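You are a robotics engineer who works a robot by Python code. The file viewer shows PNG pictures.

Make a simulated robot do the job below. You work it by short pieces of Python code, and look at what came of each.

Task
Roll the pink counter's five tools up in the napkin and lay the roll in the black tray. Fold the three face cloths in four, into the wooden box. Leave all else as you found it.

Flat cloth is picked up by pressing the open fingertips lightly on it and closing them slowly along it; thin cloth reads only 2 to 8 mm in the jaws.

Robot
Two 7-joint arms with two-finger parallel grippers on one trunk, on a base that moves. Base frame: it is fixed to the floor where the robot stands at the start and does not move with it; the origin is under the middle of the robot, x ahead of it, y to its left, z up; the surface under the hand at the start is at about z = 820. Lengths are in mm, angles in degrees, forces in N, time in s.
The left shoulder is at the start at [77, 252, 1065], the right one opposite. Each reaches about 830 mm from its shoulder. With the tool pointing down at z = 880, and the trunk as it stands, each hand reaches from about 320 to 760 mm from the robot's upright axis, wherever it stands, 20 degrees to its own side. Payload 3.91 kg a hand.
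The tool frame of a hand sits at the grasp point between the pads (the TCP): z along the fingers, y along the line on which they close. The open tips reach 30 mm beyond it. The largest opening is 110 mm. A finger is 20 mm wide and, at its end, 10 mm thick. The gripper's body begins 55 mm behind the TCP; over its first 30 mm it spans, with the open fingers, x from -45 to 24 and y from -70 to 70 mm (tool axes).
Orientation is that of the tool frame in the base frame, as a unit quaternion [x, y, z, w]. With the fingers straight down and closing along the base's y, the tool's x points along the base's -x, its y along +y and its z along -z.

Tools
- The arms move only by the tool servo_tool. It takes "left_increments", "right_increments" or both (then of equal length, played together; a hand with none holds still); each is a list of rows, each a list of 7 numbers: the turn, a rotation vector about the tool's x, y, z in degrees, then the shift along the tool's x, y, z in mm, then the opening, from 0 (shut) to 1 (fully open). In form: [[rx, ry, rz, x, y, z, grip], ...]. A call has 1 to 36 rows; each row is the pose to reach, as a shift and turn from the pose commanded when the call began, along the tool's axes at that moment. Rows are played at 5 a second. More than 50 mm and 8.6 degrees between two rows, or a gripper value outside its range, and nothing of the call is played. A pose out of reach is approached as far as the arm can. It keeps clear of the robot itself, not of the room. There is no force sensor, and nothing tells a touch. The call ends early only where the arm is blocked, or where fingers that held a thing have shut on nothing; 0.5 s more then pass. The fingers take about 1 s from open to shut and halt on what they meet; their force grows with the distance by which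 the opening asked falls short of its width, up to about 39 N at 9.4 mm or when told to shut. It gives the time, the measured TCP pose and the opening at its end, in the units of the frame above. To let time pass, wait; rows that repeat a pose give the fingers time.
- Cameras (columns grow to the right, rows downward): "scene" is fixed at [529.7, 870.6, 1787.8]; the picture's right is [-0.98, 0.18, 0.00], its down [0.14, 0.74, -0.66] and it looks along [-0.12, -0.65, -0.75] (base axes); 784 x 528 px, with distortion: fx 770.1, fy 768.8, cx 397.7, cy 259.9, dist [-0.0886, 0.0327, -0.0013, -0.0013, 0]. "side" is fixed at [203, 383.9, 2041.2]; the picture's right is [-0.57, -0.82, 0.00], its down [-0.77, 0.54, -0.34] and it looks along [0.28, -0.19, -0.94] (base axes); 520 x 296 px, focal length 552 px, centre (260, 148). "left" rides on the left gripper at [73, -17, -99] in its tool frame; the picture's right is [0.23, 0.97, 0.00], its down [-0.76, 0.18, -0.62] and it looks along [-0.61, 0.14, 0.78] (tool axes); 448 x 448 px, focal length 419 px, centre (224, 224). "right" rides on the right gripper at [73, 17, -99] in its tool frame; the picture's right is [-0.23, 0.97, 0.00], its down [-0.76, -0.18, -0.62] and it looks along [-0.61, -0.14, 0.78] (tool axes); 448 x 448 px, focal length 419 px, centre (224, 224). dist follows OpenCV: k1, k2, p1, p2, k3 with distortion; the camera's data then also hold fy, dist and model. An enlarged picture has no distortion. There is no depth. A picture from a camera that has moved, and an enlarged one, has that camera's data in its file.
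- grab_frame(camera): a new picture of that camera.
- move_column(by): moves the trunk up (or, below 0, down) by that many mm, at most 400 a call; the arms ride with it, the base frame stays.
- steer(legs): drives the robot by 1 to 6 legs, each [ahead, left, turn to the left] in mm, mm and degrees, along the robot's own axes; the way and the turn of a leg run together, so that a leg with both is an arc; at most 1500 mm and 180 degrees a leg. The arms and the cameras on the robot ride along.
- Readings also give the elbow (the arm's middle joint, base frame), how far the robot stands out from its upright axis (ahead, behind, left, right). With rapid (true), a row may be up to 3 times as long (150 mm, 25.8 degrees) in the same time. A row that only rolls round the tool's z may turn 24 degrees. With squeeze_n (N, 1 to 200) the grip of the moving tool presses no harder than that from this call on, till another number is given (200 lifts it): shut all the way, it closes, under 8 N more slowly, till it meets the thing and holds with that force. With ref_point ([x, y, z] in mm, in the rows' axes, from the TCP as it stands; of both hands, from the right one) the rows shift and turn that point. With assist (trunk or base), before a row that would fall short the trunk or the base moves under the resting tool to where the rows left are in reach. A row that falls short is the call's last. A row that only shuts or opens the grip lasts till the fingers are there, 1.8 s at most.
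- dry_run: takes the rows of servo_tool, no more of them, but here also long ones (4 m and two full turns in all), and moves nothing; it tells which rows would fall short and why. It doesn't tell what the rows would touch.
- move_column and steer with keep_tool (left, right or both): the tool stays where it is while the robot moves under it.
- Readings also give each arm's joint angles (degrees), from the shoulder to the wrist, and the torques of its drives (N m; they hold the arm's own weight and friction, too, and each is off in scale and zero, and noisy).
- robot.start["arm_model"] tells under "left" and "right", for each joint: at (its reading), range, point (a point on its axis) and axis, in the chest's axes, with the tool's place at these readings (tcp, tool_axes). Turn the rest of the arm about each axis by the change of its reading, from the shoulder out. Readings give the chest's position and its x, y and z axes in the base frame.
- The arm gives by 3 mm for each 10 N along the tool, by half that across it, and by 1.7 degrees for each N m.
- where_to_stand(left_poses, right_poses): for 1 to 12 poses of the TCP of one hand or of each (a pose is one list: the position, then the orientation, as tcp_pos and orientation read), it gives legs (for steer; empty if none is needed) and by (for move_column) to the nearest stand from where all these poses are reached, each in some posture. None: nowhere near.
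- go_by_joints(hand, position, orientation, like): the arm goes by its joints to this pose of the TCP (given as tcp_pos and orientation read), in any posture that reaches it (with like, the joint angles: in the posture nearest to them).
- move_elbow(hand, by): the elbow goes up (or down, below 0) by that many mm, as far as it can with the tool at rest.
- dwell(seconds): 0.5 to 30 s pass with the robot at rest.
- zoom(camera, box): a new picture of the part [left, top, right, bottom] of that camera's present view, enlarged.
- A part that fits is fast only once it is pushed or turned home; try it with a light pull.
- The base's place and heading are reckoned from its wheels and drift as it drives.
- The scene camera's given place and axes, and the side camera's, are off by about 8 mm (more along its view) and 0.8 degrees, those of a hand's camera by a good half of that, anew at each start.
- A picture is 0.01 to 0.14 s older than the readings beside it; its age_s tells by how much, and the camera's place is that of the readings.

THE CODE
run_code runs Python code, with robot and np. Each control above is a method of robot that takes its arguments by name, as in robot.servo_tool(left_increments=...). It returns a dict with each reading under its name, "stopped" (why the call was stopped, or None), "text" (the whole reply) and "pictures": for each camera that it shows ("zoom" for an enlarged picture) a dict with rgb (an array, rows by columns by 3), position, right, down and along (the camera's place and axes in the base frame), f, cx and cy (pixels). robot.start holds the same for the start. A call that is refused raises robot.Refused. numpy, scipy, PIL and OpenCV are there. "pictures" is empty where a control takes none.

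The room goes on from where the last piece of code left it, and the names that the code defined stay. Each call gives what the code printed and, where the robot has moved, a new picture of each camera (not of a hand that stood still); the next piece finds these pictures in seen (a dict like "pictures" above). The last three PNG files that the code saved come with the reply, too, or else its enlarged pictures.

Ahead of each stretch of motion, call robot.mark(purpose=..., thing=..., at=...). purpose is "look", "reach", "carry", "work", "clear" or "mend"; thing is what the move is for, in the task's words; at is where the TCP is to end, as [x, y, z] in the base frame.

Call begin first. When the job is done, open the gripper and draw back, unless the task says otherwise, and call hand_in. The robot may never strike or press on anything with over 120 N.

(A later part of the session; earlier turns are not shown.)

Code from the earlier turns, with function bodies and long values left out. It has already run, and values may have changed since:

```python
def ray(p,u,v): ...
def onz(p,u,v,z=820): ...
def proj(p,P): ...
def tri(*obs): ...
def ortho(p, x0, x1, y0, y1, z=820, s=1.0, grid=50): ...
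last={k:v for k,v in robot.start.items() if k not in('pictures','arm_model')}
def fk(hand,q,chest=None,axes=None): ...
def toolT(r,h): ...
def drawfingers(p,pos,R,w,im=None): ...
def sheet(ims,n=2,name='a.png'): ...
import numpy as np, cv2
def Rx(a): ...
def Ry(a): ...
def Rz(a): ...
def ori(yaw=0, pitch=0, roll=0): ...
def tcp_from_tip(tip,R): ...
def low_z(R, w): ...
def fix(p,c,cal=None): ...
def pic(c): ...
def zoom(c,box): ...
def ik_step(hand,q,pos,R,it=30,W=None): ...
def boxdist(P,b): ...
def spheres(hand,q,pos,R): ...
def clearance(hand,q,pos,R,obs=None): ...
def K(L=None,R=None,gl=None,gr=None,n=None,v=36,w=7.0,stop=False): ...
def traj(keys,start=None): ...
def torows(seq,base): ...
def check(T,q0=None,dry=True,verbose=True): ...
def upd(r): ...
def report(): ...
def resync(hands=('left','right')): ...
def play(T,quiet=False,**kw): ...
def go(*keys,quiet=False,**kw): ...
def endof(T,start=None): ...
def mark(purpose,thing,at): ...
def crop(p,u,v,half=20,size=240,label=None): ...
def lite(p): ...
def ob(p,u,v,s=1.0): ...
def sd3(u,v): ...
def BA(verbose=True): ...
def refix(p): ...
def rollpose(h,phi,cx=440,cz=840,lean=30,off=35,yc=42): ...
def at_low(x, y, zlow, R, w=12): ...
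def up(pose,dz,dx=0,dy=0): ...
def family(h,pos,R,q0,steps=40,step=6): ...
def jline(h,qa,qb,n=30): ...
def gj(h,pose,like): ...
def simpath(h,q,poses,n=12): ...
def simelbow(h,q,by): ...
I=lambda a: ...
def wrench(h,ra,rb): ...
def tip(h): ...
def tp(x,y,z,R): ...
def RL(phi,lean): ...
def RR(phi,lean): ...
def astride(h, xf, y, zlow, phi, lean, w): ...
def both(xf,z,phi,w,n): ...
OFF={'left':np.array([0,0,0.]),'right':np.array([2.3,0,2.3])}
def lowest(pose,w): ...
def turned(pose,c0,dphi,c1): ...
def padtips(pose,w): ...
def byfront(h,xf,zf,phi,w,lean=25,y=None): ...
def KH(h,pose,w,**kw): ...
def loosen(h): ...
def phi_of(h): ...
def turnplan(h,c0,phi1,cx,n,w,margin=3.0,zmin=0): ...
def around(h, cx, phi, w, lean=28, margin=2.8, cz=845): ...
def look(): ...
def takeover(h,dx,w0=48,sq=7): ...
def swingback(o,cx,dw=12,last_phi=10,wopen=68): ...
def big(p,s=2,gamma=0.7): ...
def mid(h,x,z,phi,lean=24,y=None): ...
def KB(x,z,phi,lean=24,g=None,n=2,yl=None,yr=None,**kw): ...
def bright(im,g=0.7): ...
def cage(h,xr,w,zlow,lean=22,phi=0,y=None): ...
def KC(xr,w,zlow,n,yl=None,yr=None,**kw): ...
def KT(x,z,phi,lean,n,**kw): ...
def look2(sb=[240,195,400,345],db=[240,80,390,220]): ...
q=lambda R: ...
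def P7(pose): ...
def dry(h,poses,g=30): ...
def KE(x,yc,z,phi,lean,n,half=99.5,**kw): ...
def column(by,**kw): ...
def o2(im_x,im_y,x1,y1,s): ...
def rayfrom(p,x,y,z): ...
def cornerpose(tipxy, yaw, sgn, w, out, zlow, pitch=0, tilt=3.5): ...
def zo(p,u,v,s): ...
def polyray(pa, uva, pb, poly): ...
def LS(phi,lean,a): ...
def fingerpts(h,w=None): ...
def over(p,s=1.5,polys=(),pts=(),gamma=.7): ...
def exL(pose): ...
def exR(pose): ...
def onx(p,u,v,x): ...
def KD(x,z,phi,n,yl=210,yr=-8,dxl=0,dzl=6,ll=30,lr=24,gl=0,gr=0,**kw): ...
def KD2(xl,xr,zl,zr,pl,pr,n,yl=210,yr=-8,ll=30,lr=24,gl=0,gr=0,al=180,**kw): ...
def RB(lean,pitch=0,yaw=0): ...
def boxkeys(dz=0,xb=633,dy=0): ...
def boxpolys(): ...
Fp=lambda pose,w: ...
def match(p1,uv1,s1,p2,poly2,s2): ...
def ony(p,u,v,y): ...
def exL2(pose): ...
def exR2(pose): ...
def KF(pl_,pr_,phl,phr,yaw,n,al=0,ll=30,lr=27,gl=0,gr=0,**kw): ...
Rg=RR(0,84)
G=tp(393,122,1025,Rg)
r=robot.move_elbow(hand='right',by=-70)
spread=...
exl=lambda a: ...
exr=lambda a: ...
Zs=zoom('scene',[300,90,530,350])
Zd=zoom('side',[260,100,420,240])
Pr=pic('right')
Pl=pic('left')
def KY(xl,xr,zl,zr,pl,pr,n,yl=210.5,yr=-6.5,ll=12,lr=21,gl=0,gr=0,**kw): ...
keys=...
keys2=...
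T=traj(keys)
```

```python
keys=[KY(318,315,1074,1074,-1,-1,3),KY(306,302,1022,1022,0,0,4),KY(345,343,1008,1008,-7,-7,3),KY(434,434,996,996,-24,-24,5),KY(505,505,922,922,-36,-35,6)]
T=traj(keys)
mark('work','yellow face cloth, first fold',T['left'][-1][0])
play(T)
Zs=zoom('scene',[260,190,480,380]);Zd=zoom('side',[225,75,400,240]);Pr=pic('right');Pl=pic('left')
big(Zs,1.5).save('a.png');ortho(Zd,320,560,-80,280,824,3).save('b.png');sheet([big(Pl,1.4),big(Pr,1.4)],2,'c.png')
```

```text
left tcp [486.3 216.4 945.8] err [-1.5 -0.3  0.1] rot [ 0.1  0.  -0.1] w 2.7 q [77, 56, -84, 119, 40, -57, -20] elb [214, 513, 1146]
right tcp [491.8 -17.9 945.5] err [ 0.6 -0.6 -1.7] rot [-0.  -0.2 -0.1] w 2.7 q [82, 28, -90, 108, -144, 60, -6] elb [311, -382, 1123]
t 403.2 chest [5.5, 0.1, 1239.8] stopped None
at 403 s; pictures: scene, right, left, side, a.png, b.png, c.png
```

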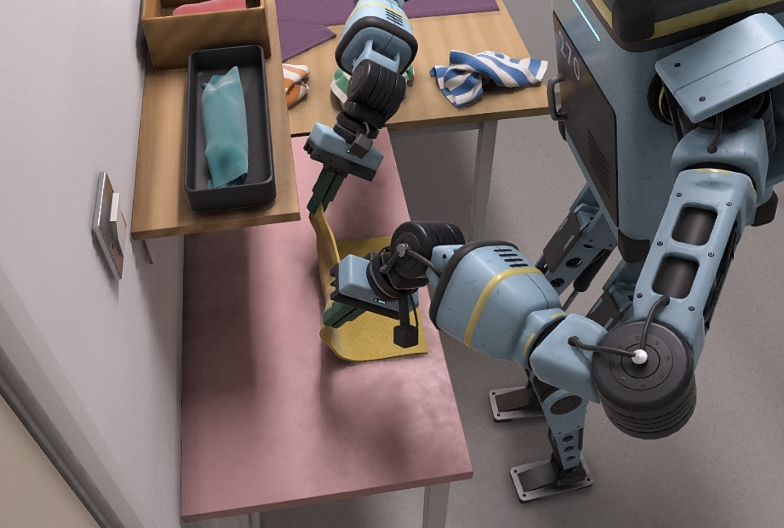

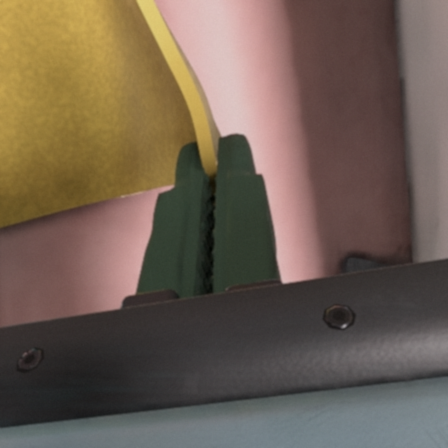

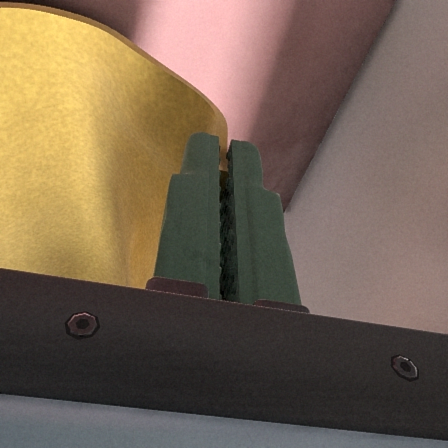

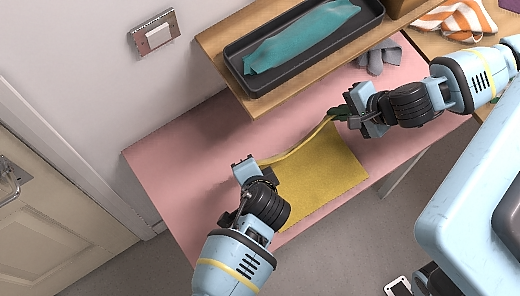

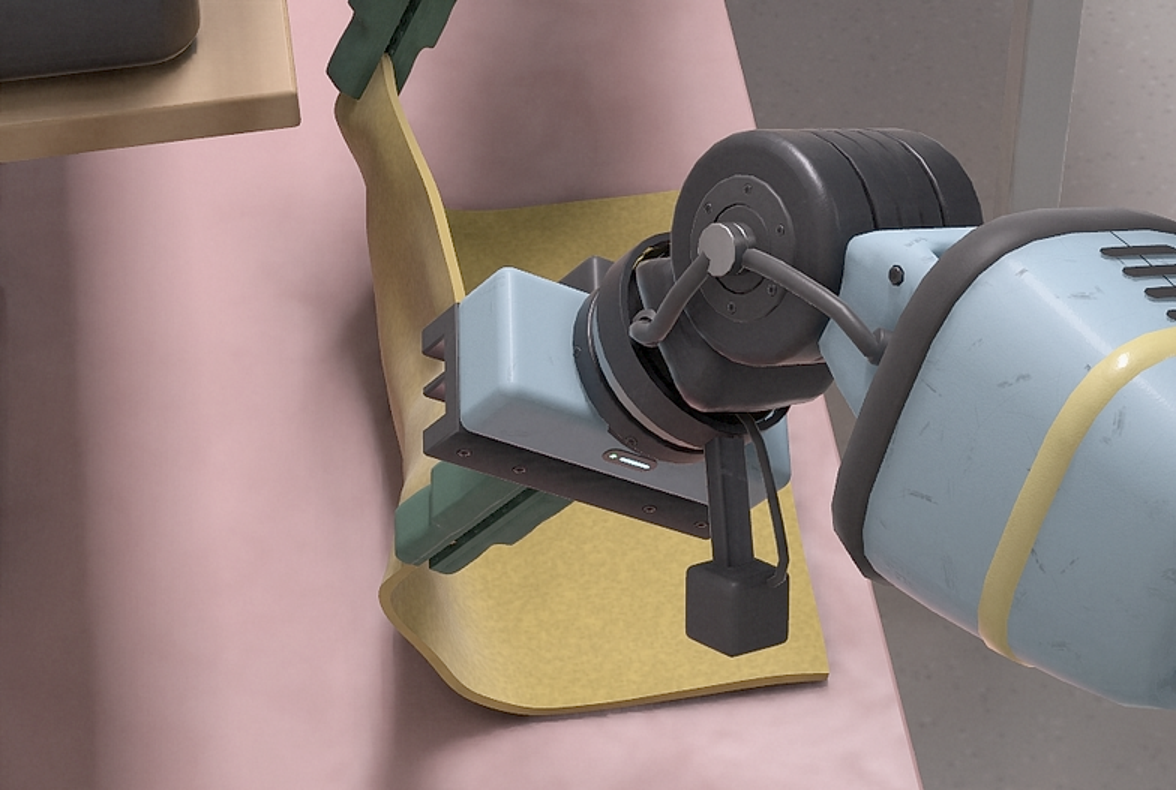

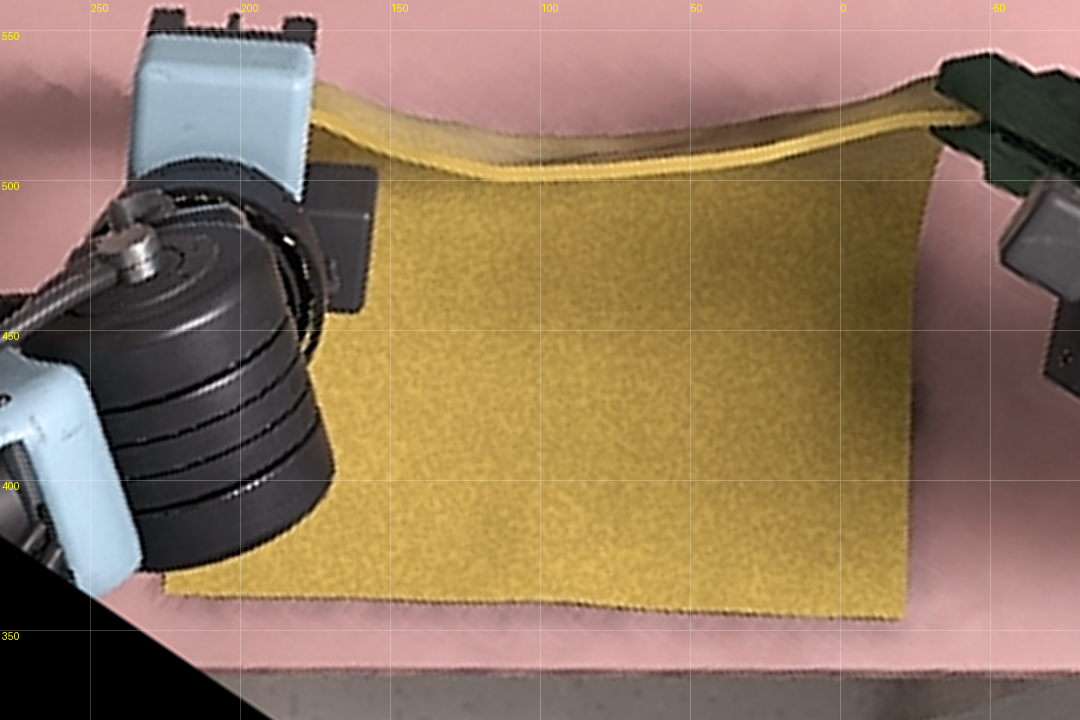

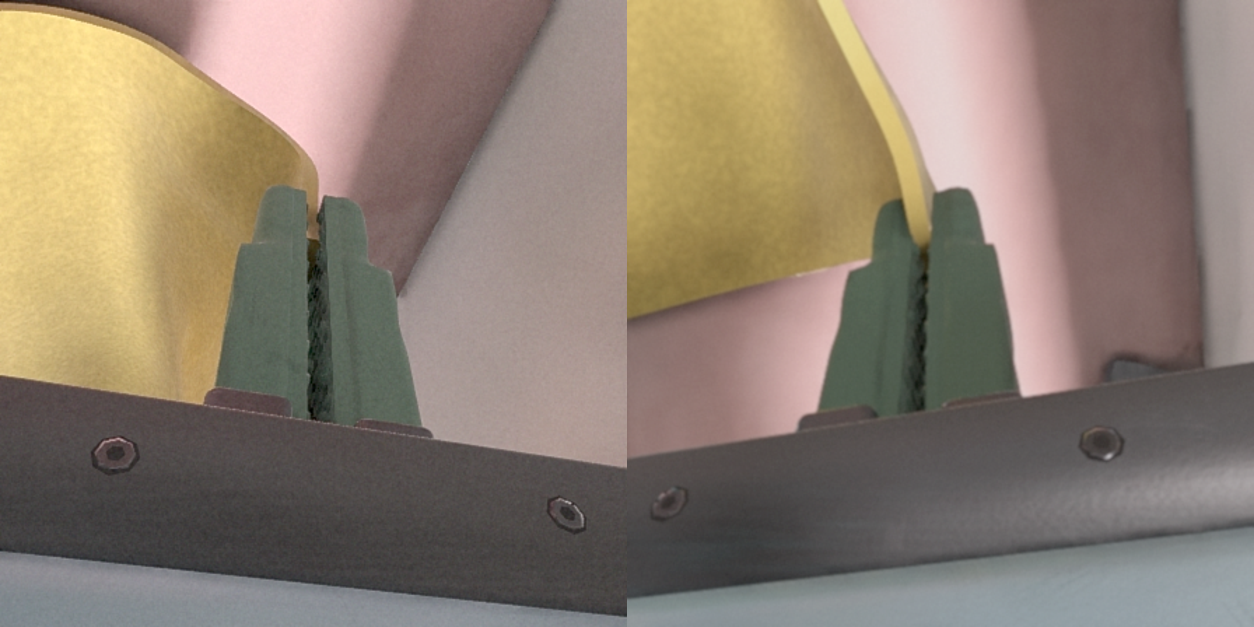

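```python
keys=[KF((472,210.5,920),(467,-9,920),-35,-31,-1,3,ll=12,lr=21),KF((430,211.5,900),(421,-9,900),-35,-28,-2,4,ll=12,lr=22),KF((398,212.5,868),(387,-8.5,868),-36,-27,-2,3,ll=13,lr=23),KF((382,212.5,837),(371,-8.5,837),-38,-27,-2,3,ll=14,lr=24)]
T=traj(keys); check(T)
mark('work','yellow face cloth, first fold',T['left'][-1][0])
play(T)
Zs=zoom('scene',[280,200,480,380]);Zd=zoom('side',[230,85,400,245]);Pr=pic('right');Pl=pic('left')
big(Zs,1.5).save('a.png');ortho(Zd,320,560,-80,280,827,3).save('b.png');sheet([big(Pl,1.4),big(Pr,1.4)],2,'c.png')
```

```text
left 13 rows; ikerr 0.2 q [58, 64, -90, 130, 9, -51, -5] elbow [146, 539, 1113] {'shelf': (57, 'body', 0)}
right 13 rows; ikerr 0.2 q [69, 31, -97, 121, -158, 64, 7] elbow [271, -400, 1064] {'shelf': (43, 'body', 0)}
dry: every row is in reach
left tcp [363.3 219.3 860.2] err [-1.  -1.1  0.3] rot [0.2 0.  0.2] w 2.7 q [58, 64, -90, 131, 9, -52, -5] elb [147, 538, 1112]
right tcp [361.6 -20.7 861.6] err [ 1.2 -0.4 -2.1] rot [-0.3 -0.1  0.1] w 2.7 q [68, 31, -96, 120, -158, 64, 6] elb [269, -400, 1060]
t 406.3 chest [6.0, -0.1, 1239.3] stopped None
at 406 s; pictures: scene, right, left, side, a.png, b.png, c.png
```

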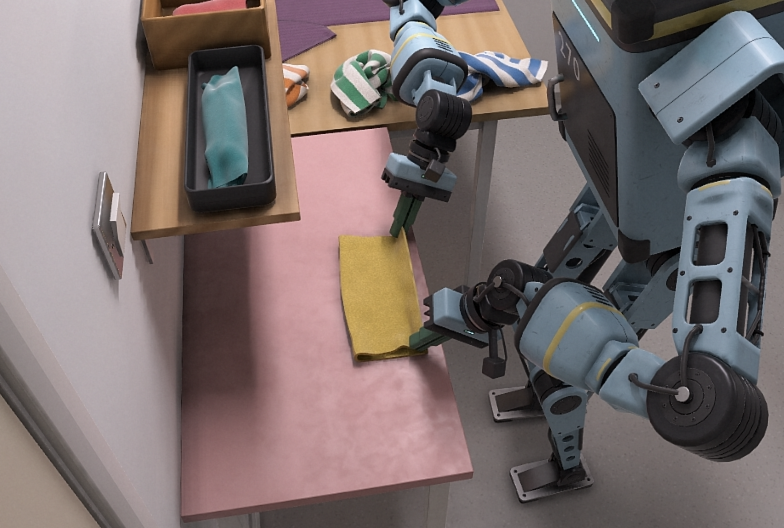

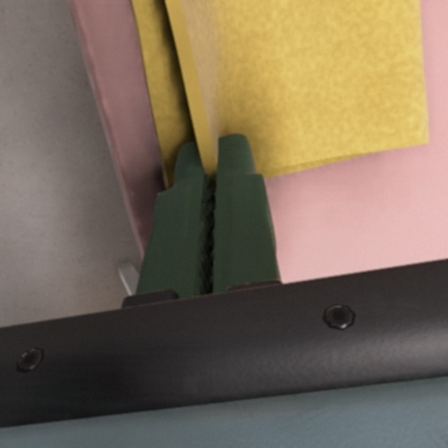

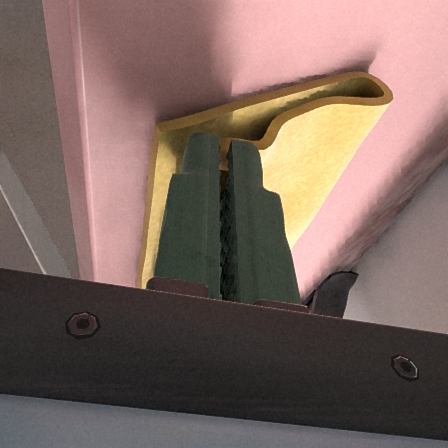

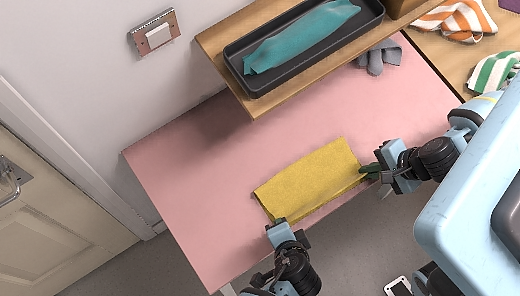

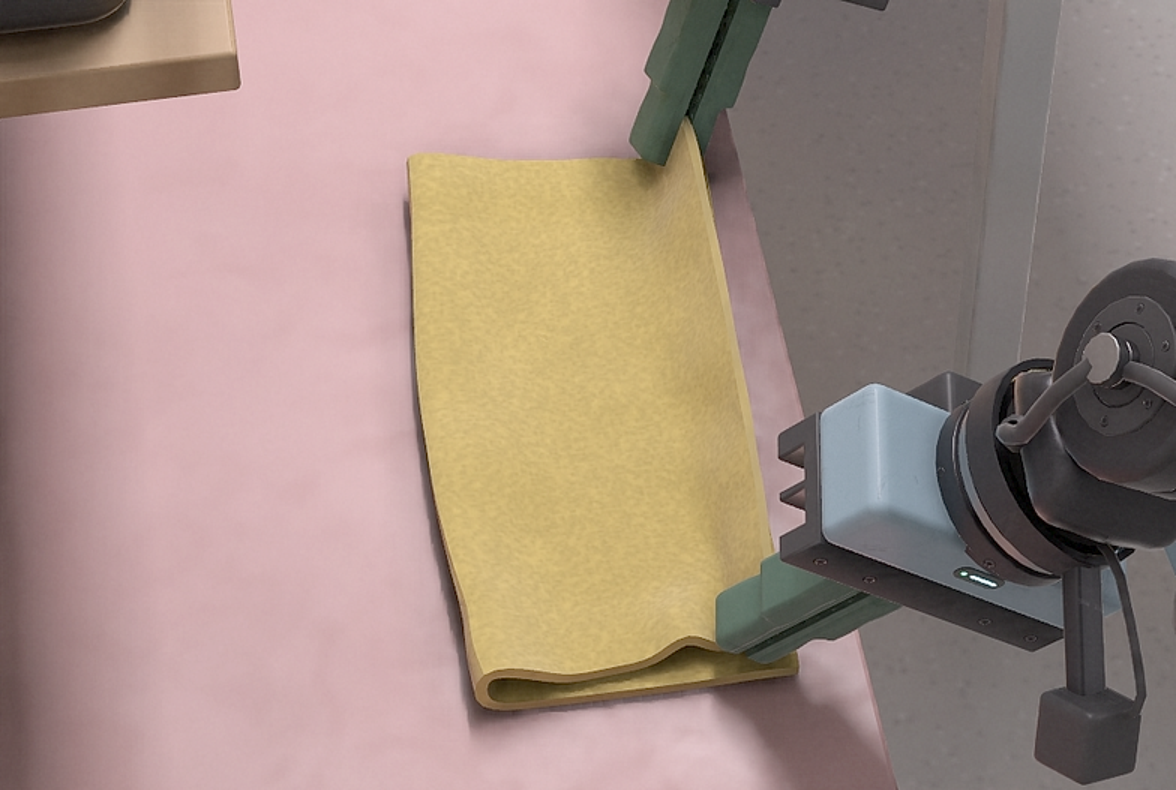

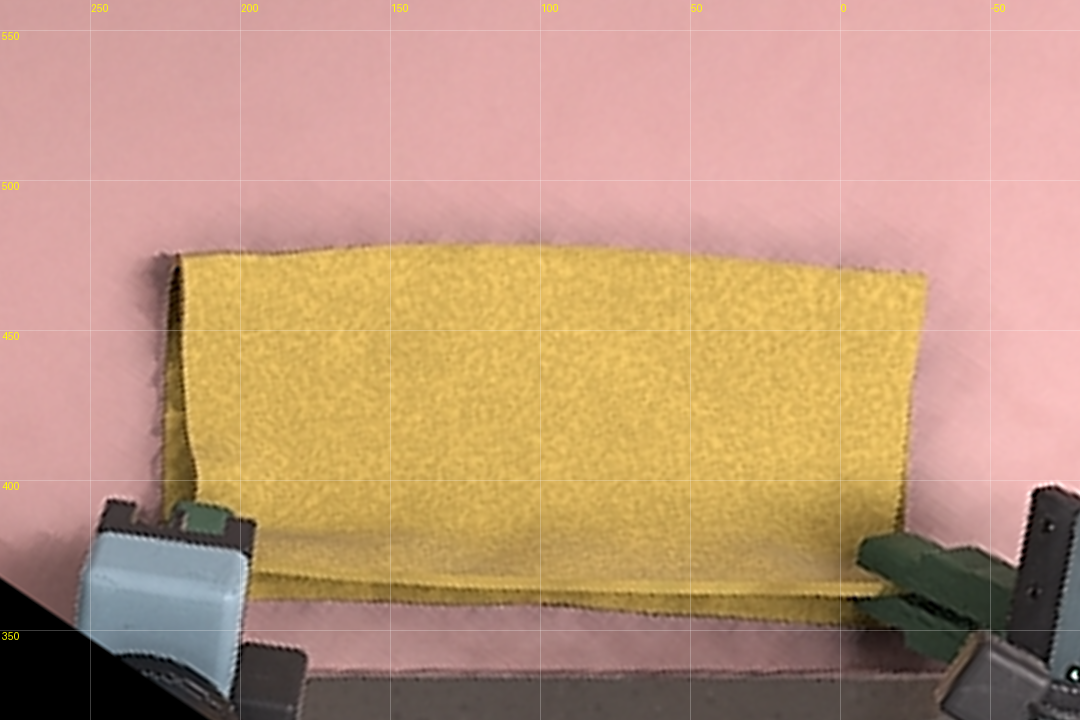

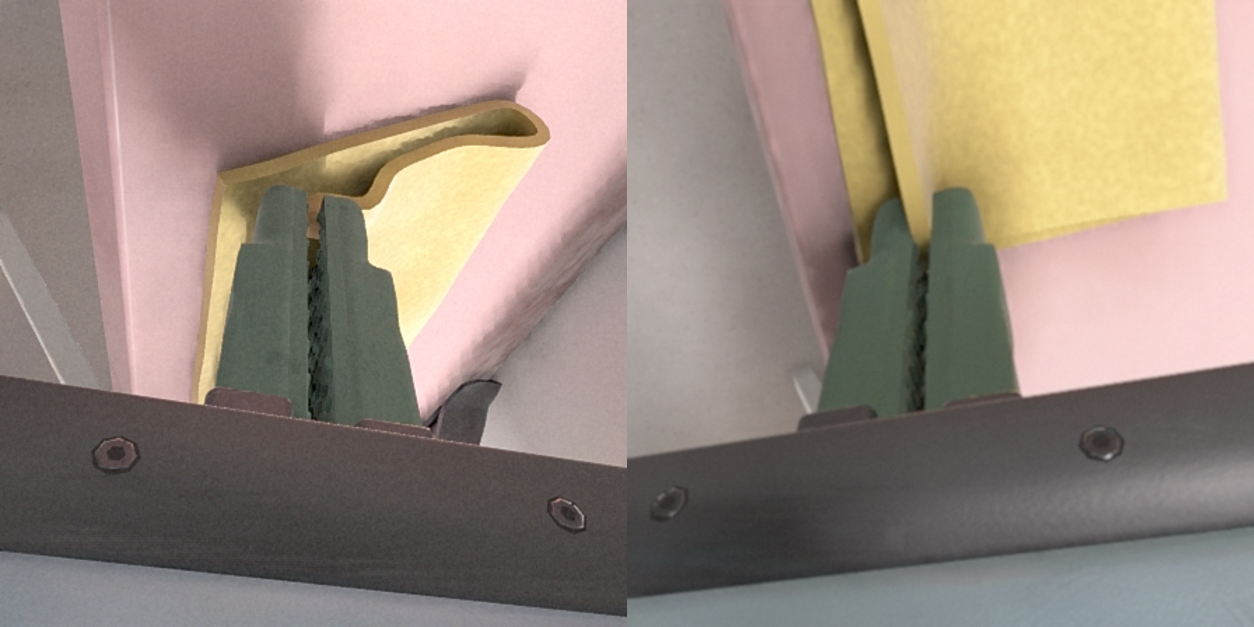

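```python
loosen('left');loosen('right')
Rp=ori(-1.5,0)
mark('clear','yellow face cloth',tp(363,-36,858,RR(-27,24))[0])
play(traj([KF((380,213.5,840),(370,-8.5,838),-38,-27,-2,2,ll=14,lr=24,gl=14,gr=14),KF((372,245,860),(361,-37,858),-35,-26,-2,2,ll=18,lr=25,gl=18,gr=18)]),quiet=True)
mark('reach','yellow face cloth, middle of the strip',tp(419,105,862,Rp)[0])
T=traj([K(L=tp(385,305,910,LS(-20,32,0)),R=tp(390,20,885,ori(-48,8)),gl=30,gr=42,n=7),
       K(L=tp(400,340,950,LS(-10,45,0)),R=tp(419,105,862,Rp),gl=40,gr=66,n=7)])
check(T,dry=False); play(T)
Zs=zoom('scene',[280,200,480,380]);Zd=zoom('side',[230,85,400,245]);Pl=pic('left')
big(Zs,1.5).save('a.png');ortho(Zd,320,560,-80,280,828,3).save('b.png');ortho(Zs,320,560,-80,280,828,3).save('c.png')
```

```text
left 17 rows; ikerr 0.2 q [80, 82, -87, 103, 131, -54, -96] elbow [94, 577, 1207] {}
right 17 rows; ikerr 0.2 q [90, -6, -100, 72, -101, 78, -98] elbow [342, -186, 1152] {'shelf': (56, 'wrist', 16)}
left tcp [395.  360.2 971.3] err [-1.3 -1.   0.4] rot [ 0.2 -0.2  0.3] w 40.5 q [78, 83, -85, 104, 130, -54, -95] elb [92, 578, 1206]
right tcp [419.6 104.5 889.8] err [ 0.6 -0.5 -2.2] rot [0.  0.  0.1] w 65.6 q [89, -6, -100, 72, -101, 78, -98] elb [341, -186, 1149]
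t 411.5 chest [5.5, -0.2, 1239.8] stopped None
at 412 s; pictures: scene, right, left, side, a.png, b.png, c.png
```

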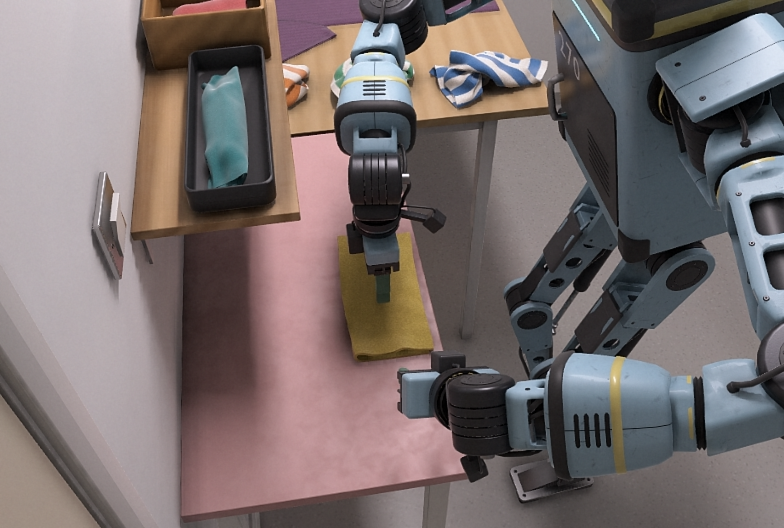

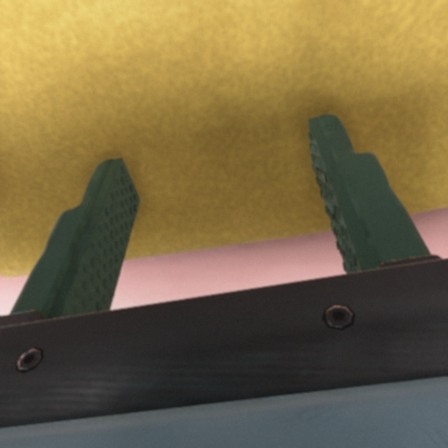

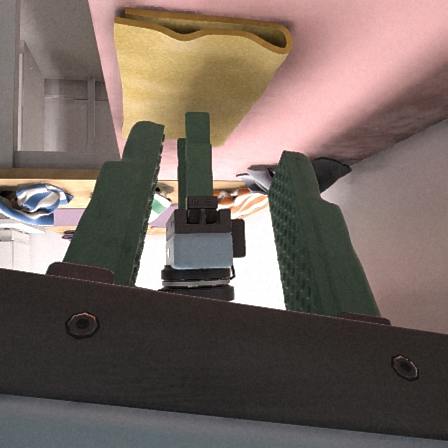

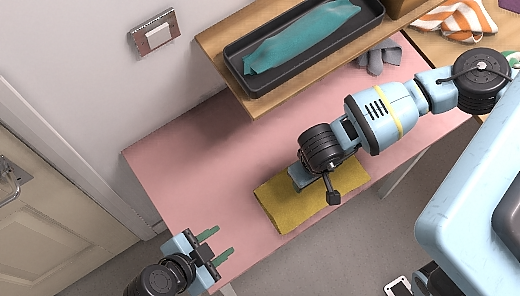

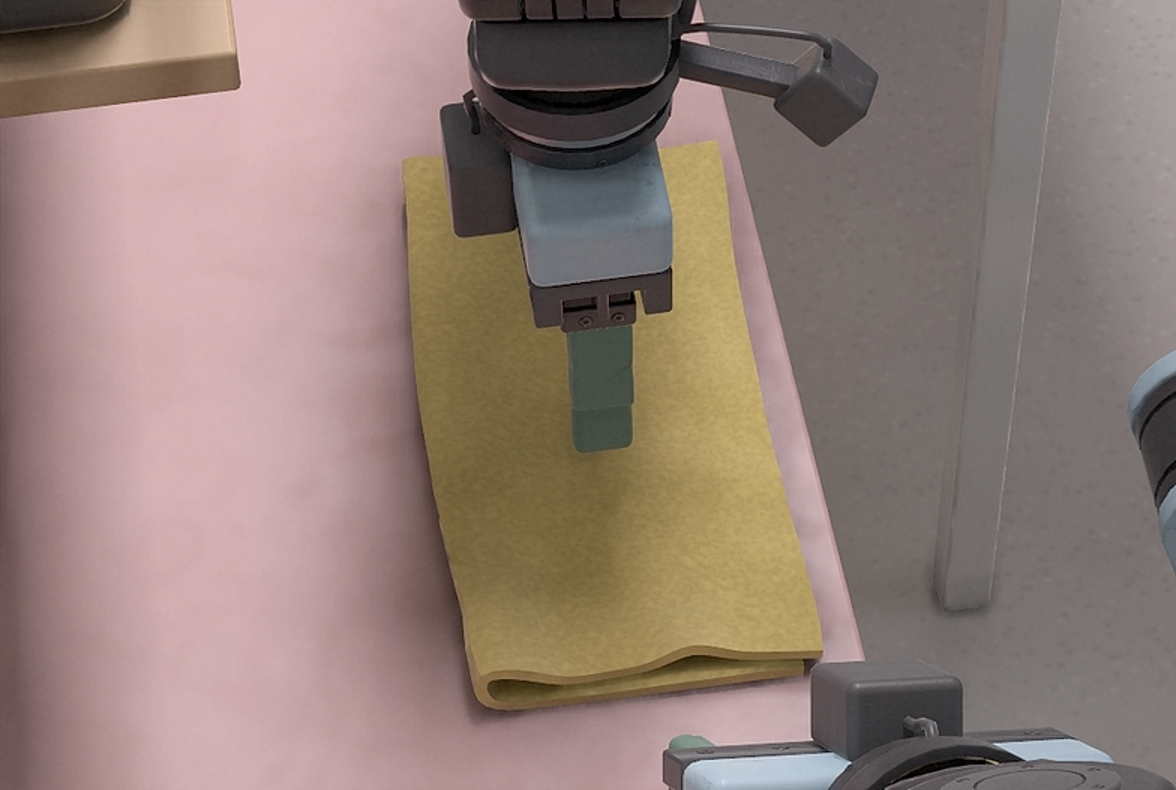

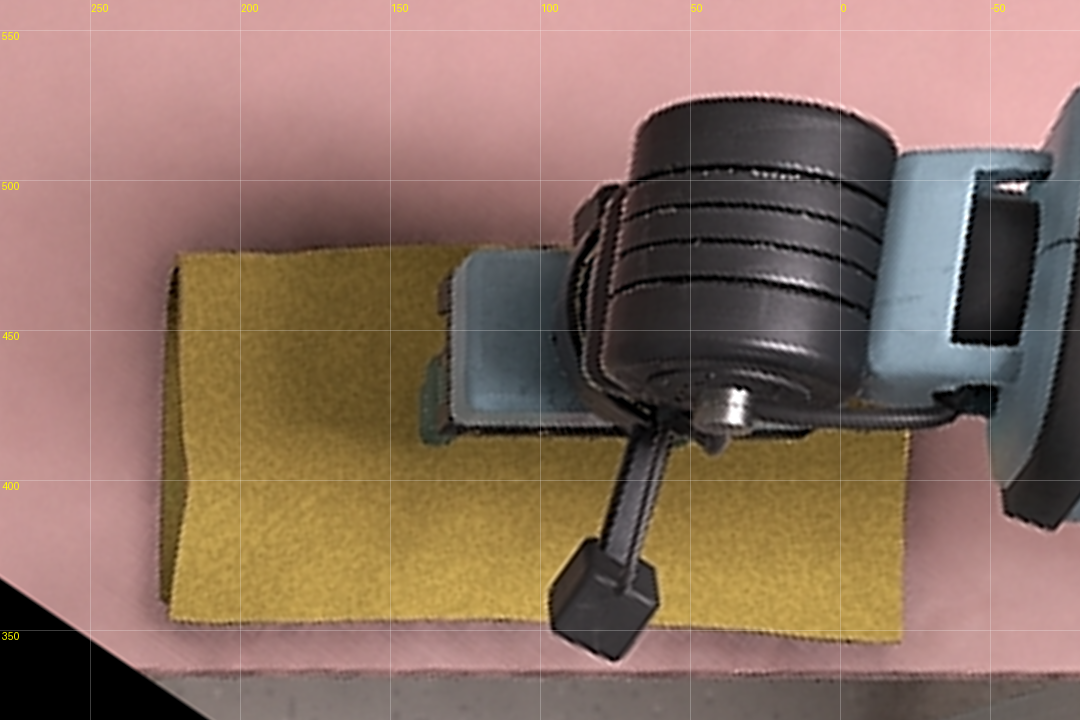

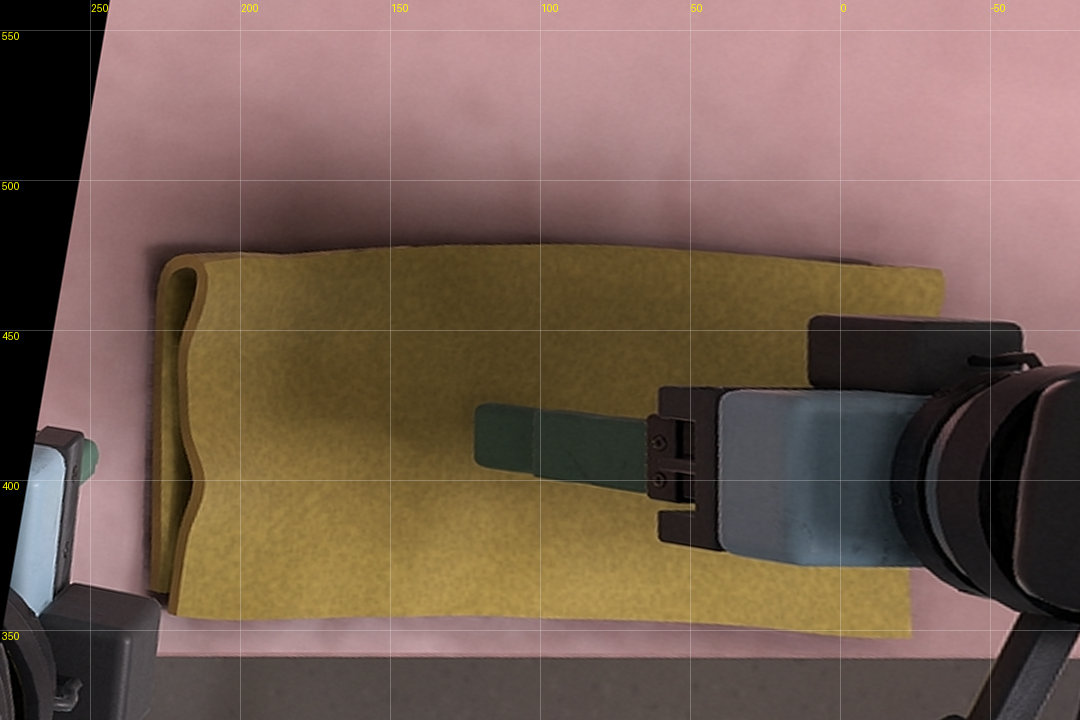

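```python
Rp=ori(-1.8,0)
P0=tp(418,105,826.5,Rp)
mark('reach','yellow face cloth, middle of the strip',P0[0])
play(traj([K(R=up(P0,8),gr=66,n=2),K(R=P0,gr=66,n=2,stop=True),K(R=P0,gr=10,n=12),K(R=P0,gr=0,n=2)]),squeeze_n=25)
Zs=zoom('scene',[300,220,460,370]);Pr=pic('right');Pl=pic('left')
big(Zs,1.5).save('a.png');sheet([big(zoom('left',[80,0,340,200]),1.6),big(Pr,1.6)],2,'b.png')
```

```text
left tcp [394.2 360.1 971.4] err [-2.1 -1.1  0.5] rot [ 0.2 -0.2  0.3] w 40.5 q [78, 83, -85, 104, 130, -54, -95] elb [92, 578, 1206]
right tcp [419.1 105.3 859.2] err [1.1 0.3 2.7] rot [-0.1 -0.5 -0. ] w 9.5 q [86, -8, -102, 68, -103, 75, -99] elb [335, -179, 1133]
t 415.8 chest [4.9, -0.3, 1239.6] stopped None
at 416 s; pictures: scene, right, side, a.png, b.png
```

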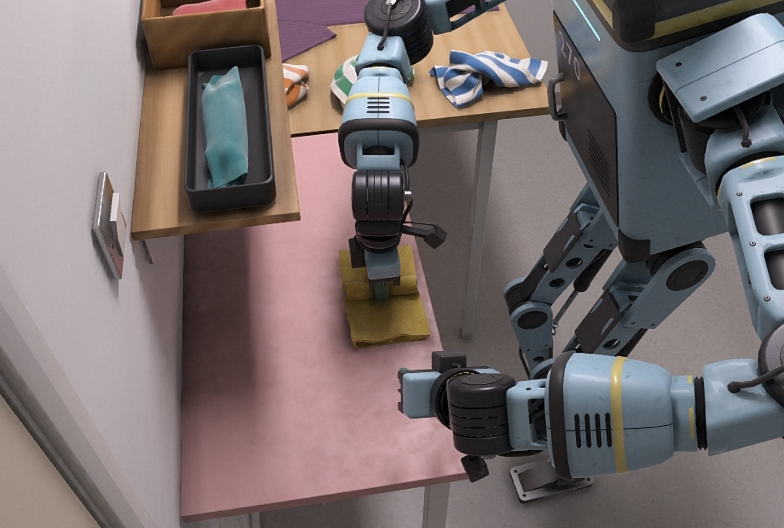

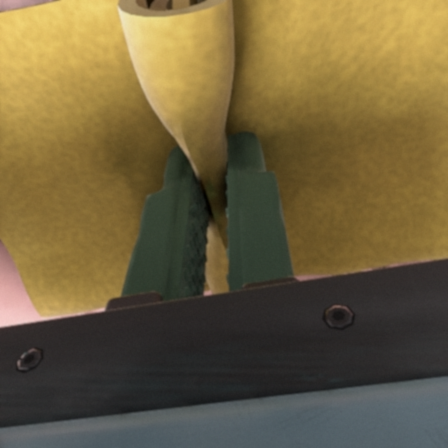

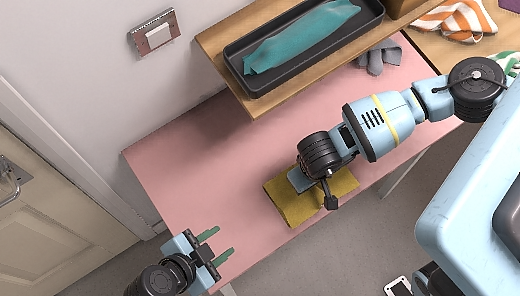

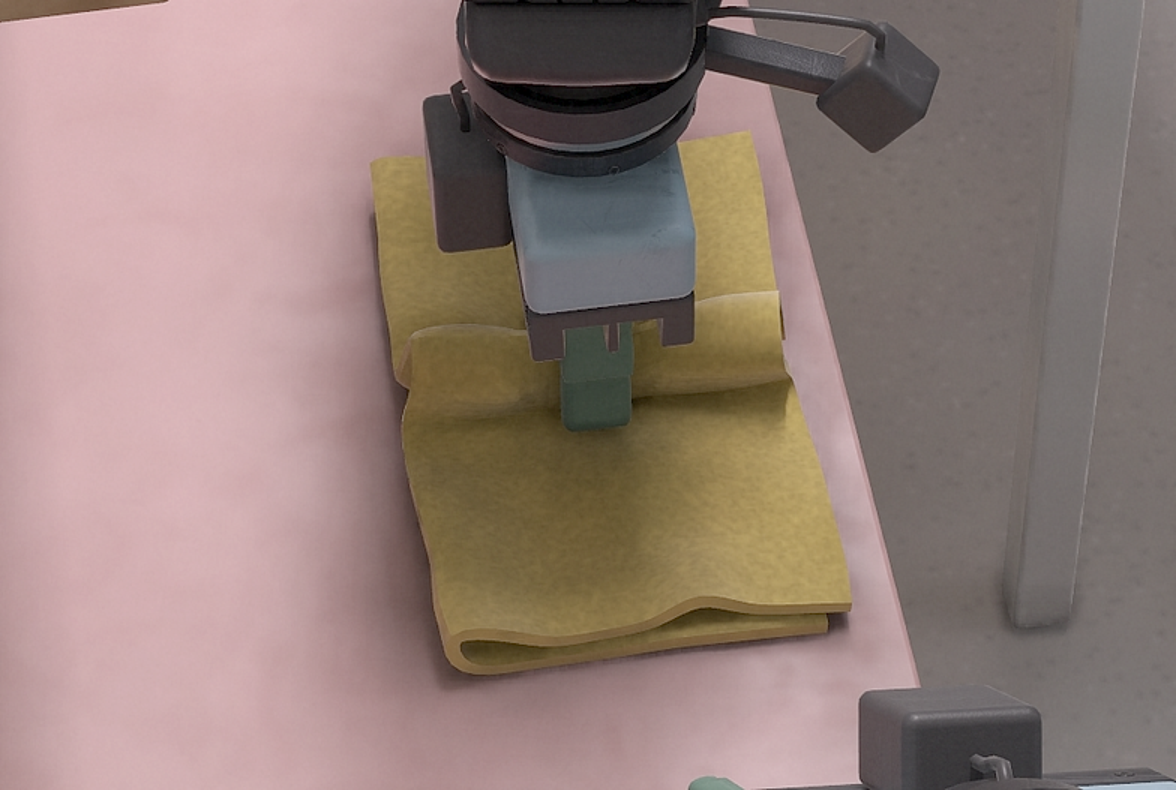

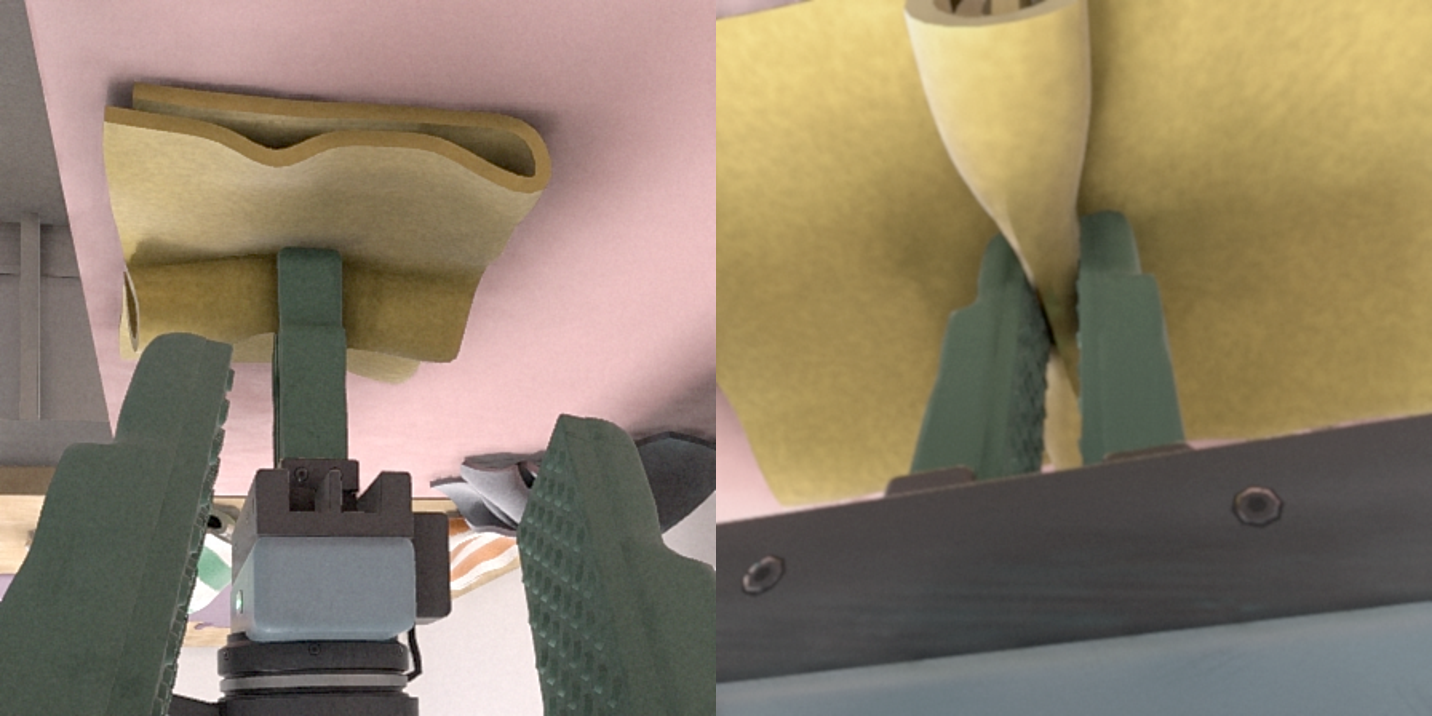

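```python
P1=tp(420,88,1010,ori(-1,0))
mark('work','yellow face cloth, second fold',P1[0])
play(traj([K(R=up(P0,40),gr=0,n=3),K(R=P1,gr=0,n=6)]))
Zs=zoom('scene',[300,170,460,320]); big(Zs,1.2).save('b.png')
if last['right_gripper_width']>7.5:
    a=[K(R=tp(428,15,1170,RB(0,6)),gr=0,n=5),K(R=tp(476,-65,1288,RB(0,16)),gr=0,n=5),K(R=tp(575,-115,1296,RB(4,16)),gr=0,n=4),
        K(R=tp(617,-160,1266,RB(8,12,-2)),gr=0,n=3),K(R=tp(624,-205,1228,RB(15,7,-3)),gr=0,n=3)]
    T=traj(a); check(T)
    mark('carry','yellow face cloth',T['right'][-1][0]); play(T)
    Zs=zoom('scene',[120,0,320,130]);Pr=pic('right')
    over(Zs,1.3,boxpolys()).save('a.png');over(Pr,2,boxpolys()).save('c.png')
```

```text
left tcp [394.8 360.4 971.2] err [-1.5 -0.8  0.3] rot [ 0.2 -0.2  0.3] w 40.5 q [78, 83, -85, 104, 130, -54, -95] elb [92, 578, 1206]
right tcp [ 420.9   87.7 1038.4] err [ 0.9 -0.3 -1.6] rot [0.  0.  0.2] w 9.2 q [102, -1, -90, 82, -91, 90, -96] elb [357, -214, 1229]
t 418.0 chest [5.7, -0.1, 1239.7] stopped None
right 20 rows; ikerr 0.0 q [118, 24, -77, 49, -82, 100, -147] elbow [330, -359, 1321] {}
dry: every row is in reach
left tcp [394.7 360.5 971.2] err [-1.6 -0.7  0.3] rot [ 0.2 -0.2  0.3] w 40.5 q [78, 83, -85, 104, 130, -54, -95] elb [92, 578, 1206]
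right tcp [ 620.3 -212.4 1255.3] err [-0.   0.1 -1.5] rot [ 0.1 -0.4  0.1] w 9.2 q [119, 24, -80, 49, -80, 98, -147] elb [328, -361, 1325]
t 423.3 chest [5.5, 0.0, 1239.8] stopped None
at 424 s; pictures: scene, right, side, b.png, a.png, c.png
```

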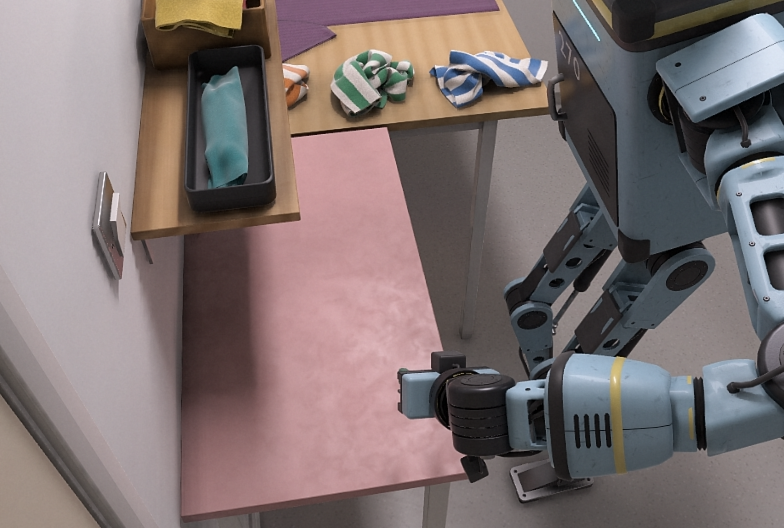

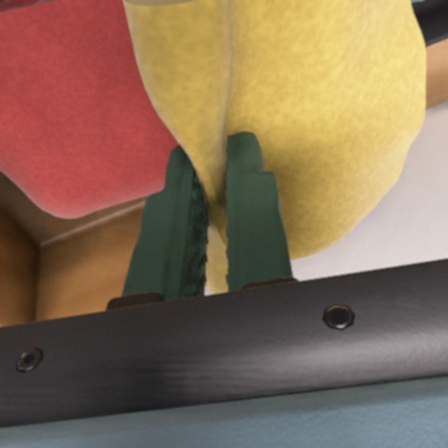

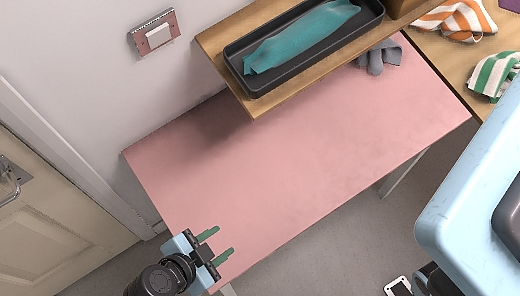

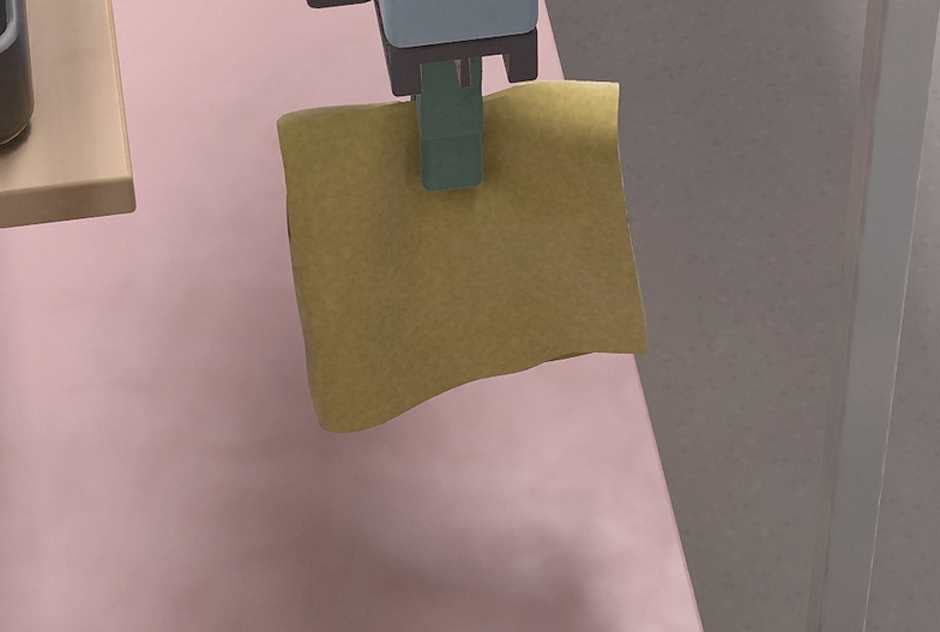

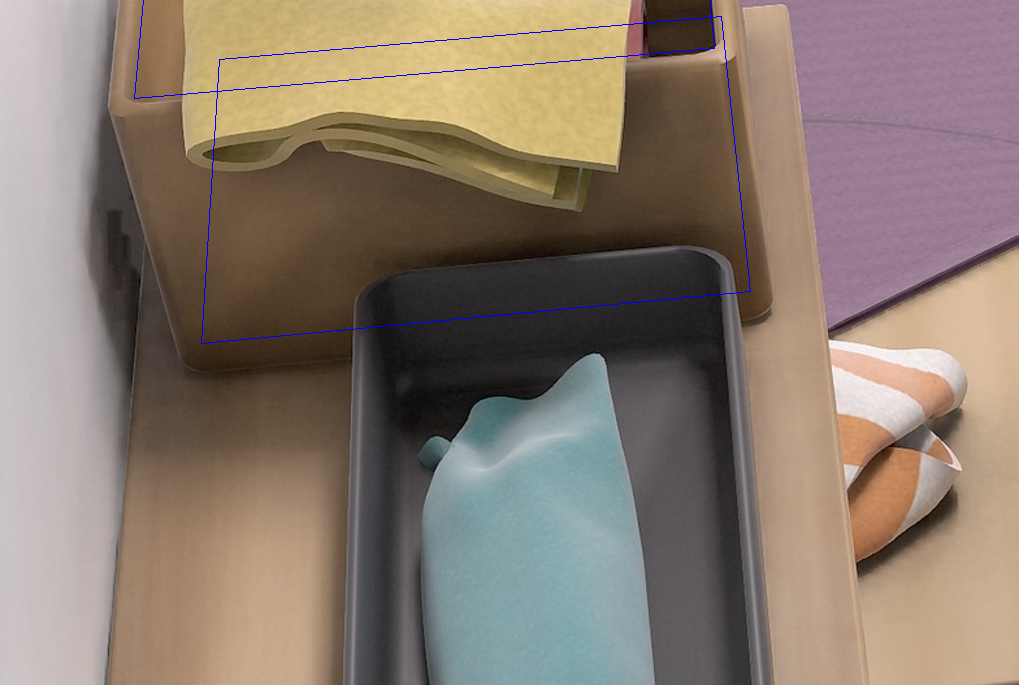

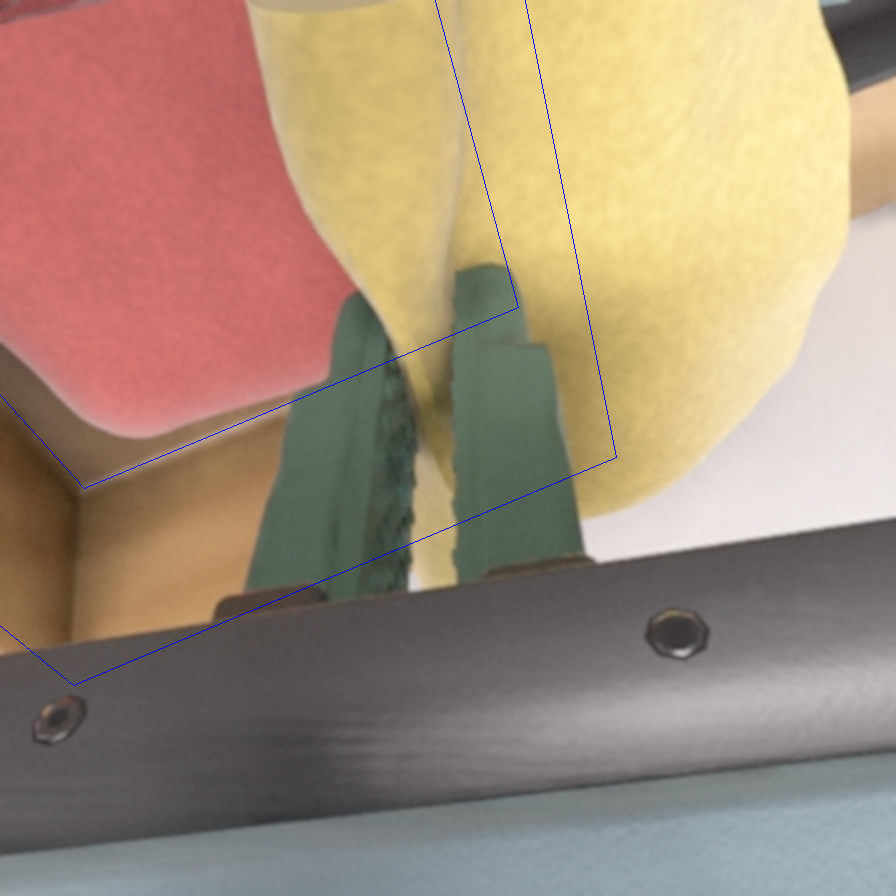

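```python
b=[K(R=tp(626,-232,1190,RB(20,5,-3)),gr=0,n=3),K(R=tp(627,-258,1166,RB(22,3,-3)),gr=0,n=3),K(R=tp(627,-283,1157,RB(20,3,-3)),gr=0,n=4)]
T=traj(b); check(T)
mark('carry','yellow face cloth',T['right'][-1][0]); play(T)
Zs=zoom('scene',[120,0,320,130]);Pr=pic('right')
over(Zs,1.3,boxpolys()).save('a.png');over(Pr,2,boxpolys()).save('c.png')
```

```text
right 10 rows; ikerr 0.2 q [112, 31, -79, 46, -77, 97, -159] elbow [320, -400, 1283] {'box': (26, 'body', 5)}
dry: every row is in reach
left tcp [394.7 360.9 970.8] err [-1.6 -0.3 -0.1] rot [ 0.2 -0.2  0.3] w 40.5 q [78, 83, -85, 104, 130, -54, -95] elb [92, 578, 1206]
right tcp [ 625.8 -292.3 1184.1] err [ 0.4  0.9 -1.1] rot [0. 0. 0.] w 9.2 q [111, 31, -79, 45, -78, 97, -159] elb [321, -399, 1282]
t 426.2 chest [5.5, 0.1, 1239.7] stopped None
at 426 s; pictures: scene, right, side, a.png, c.png
```

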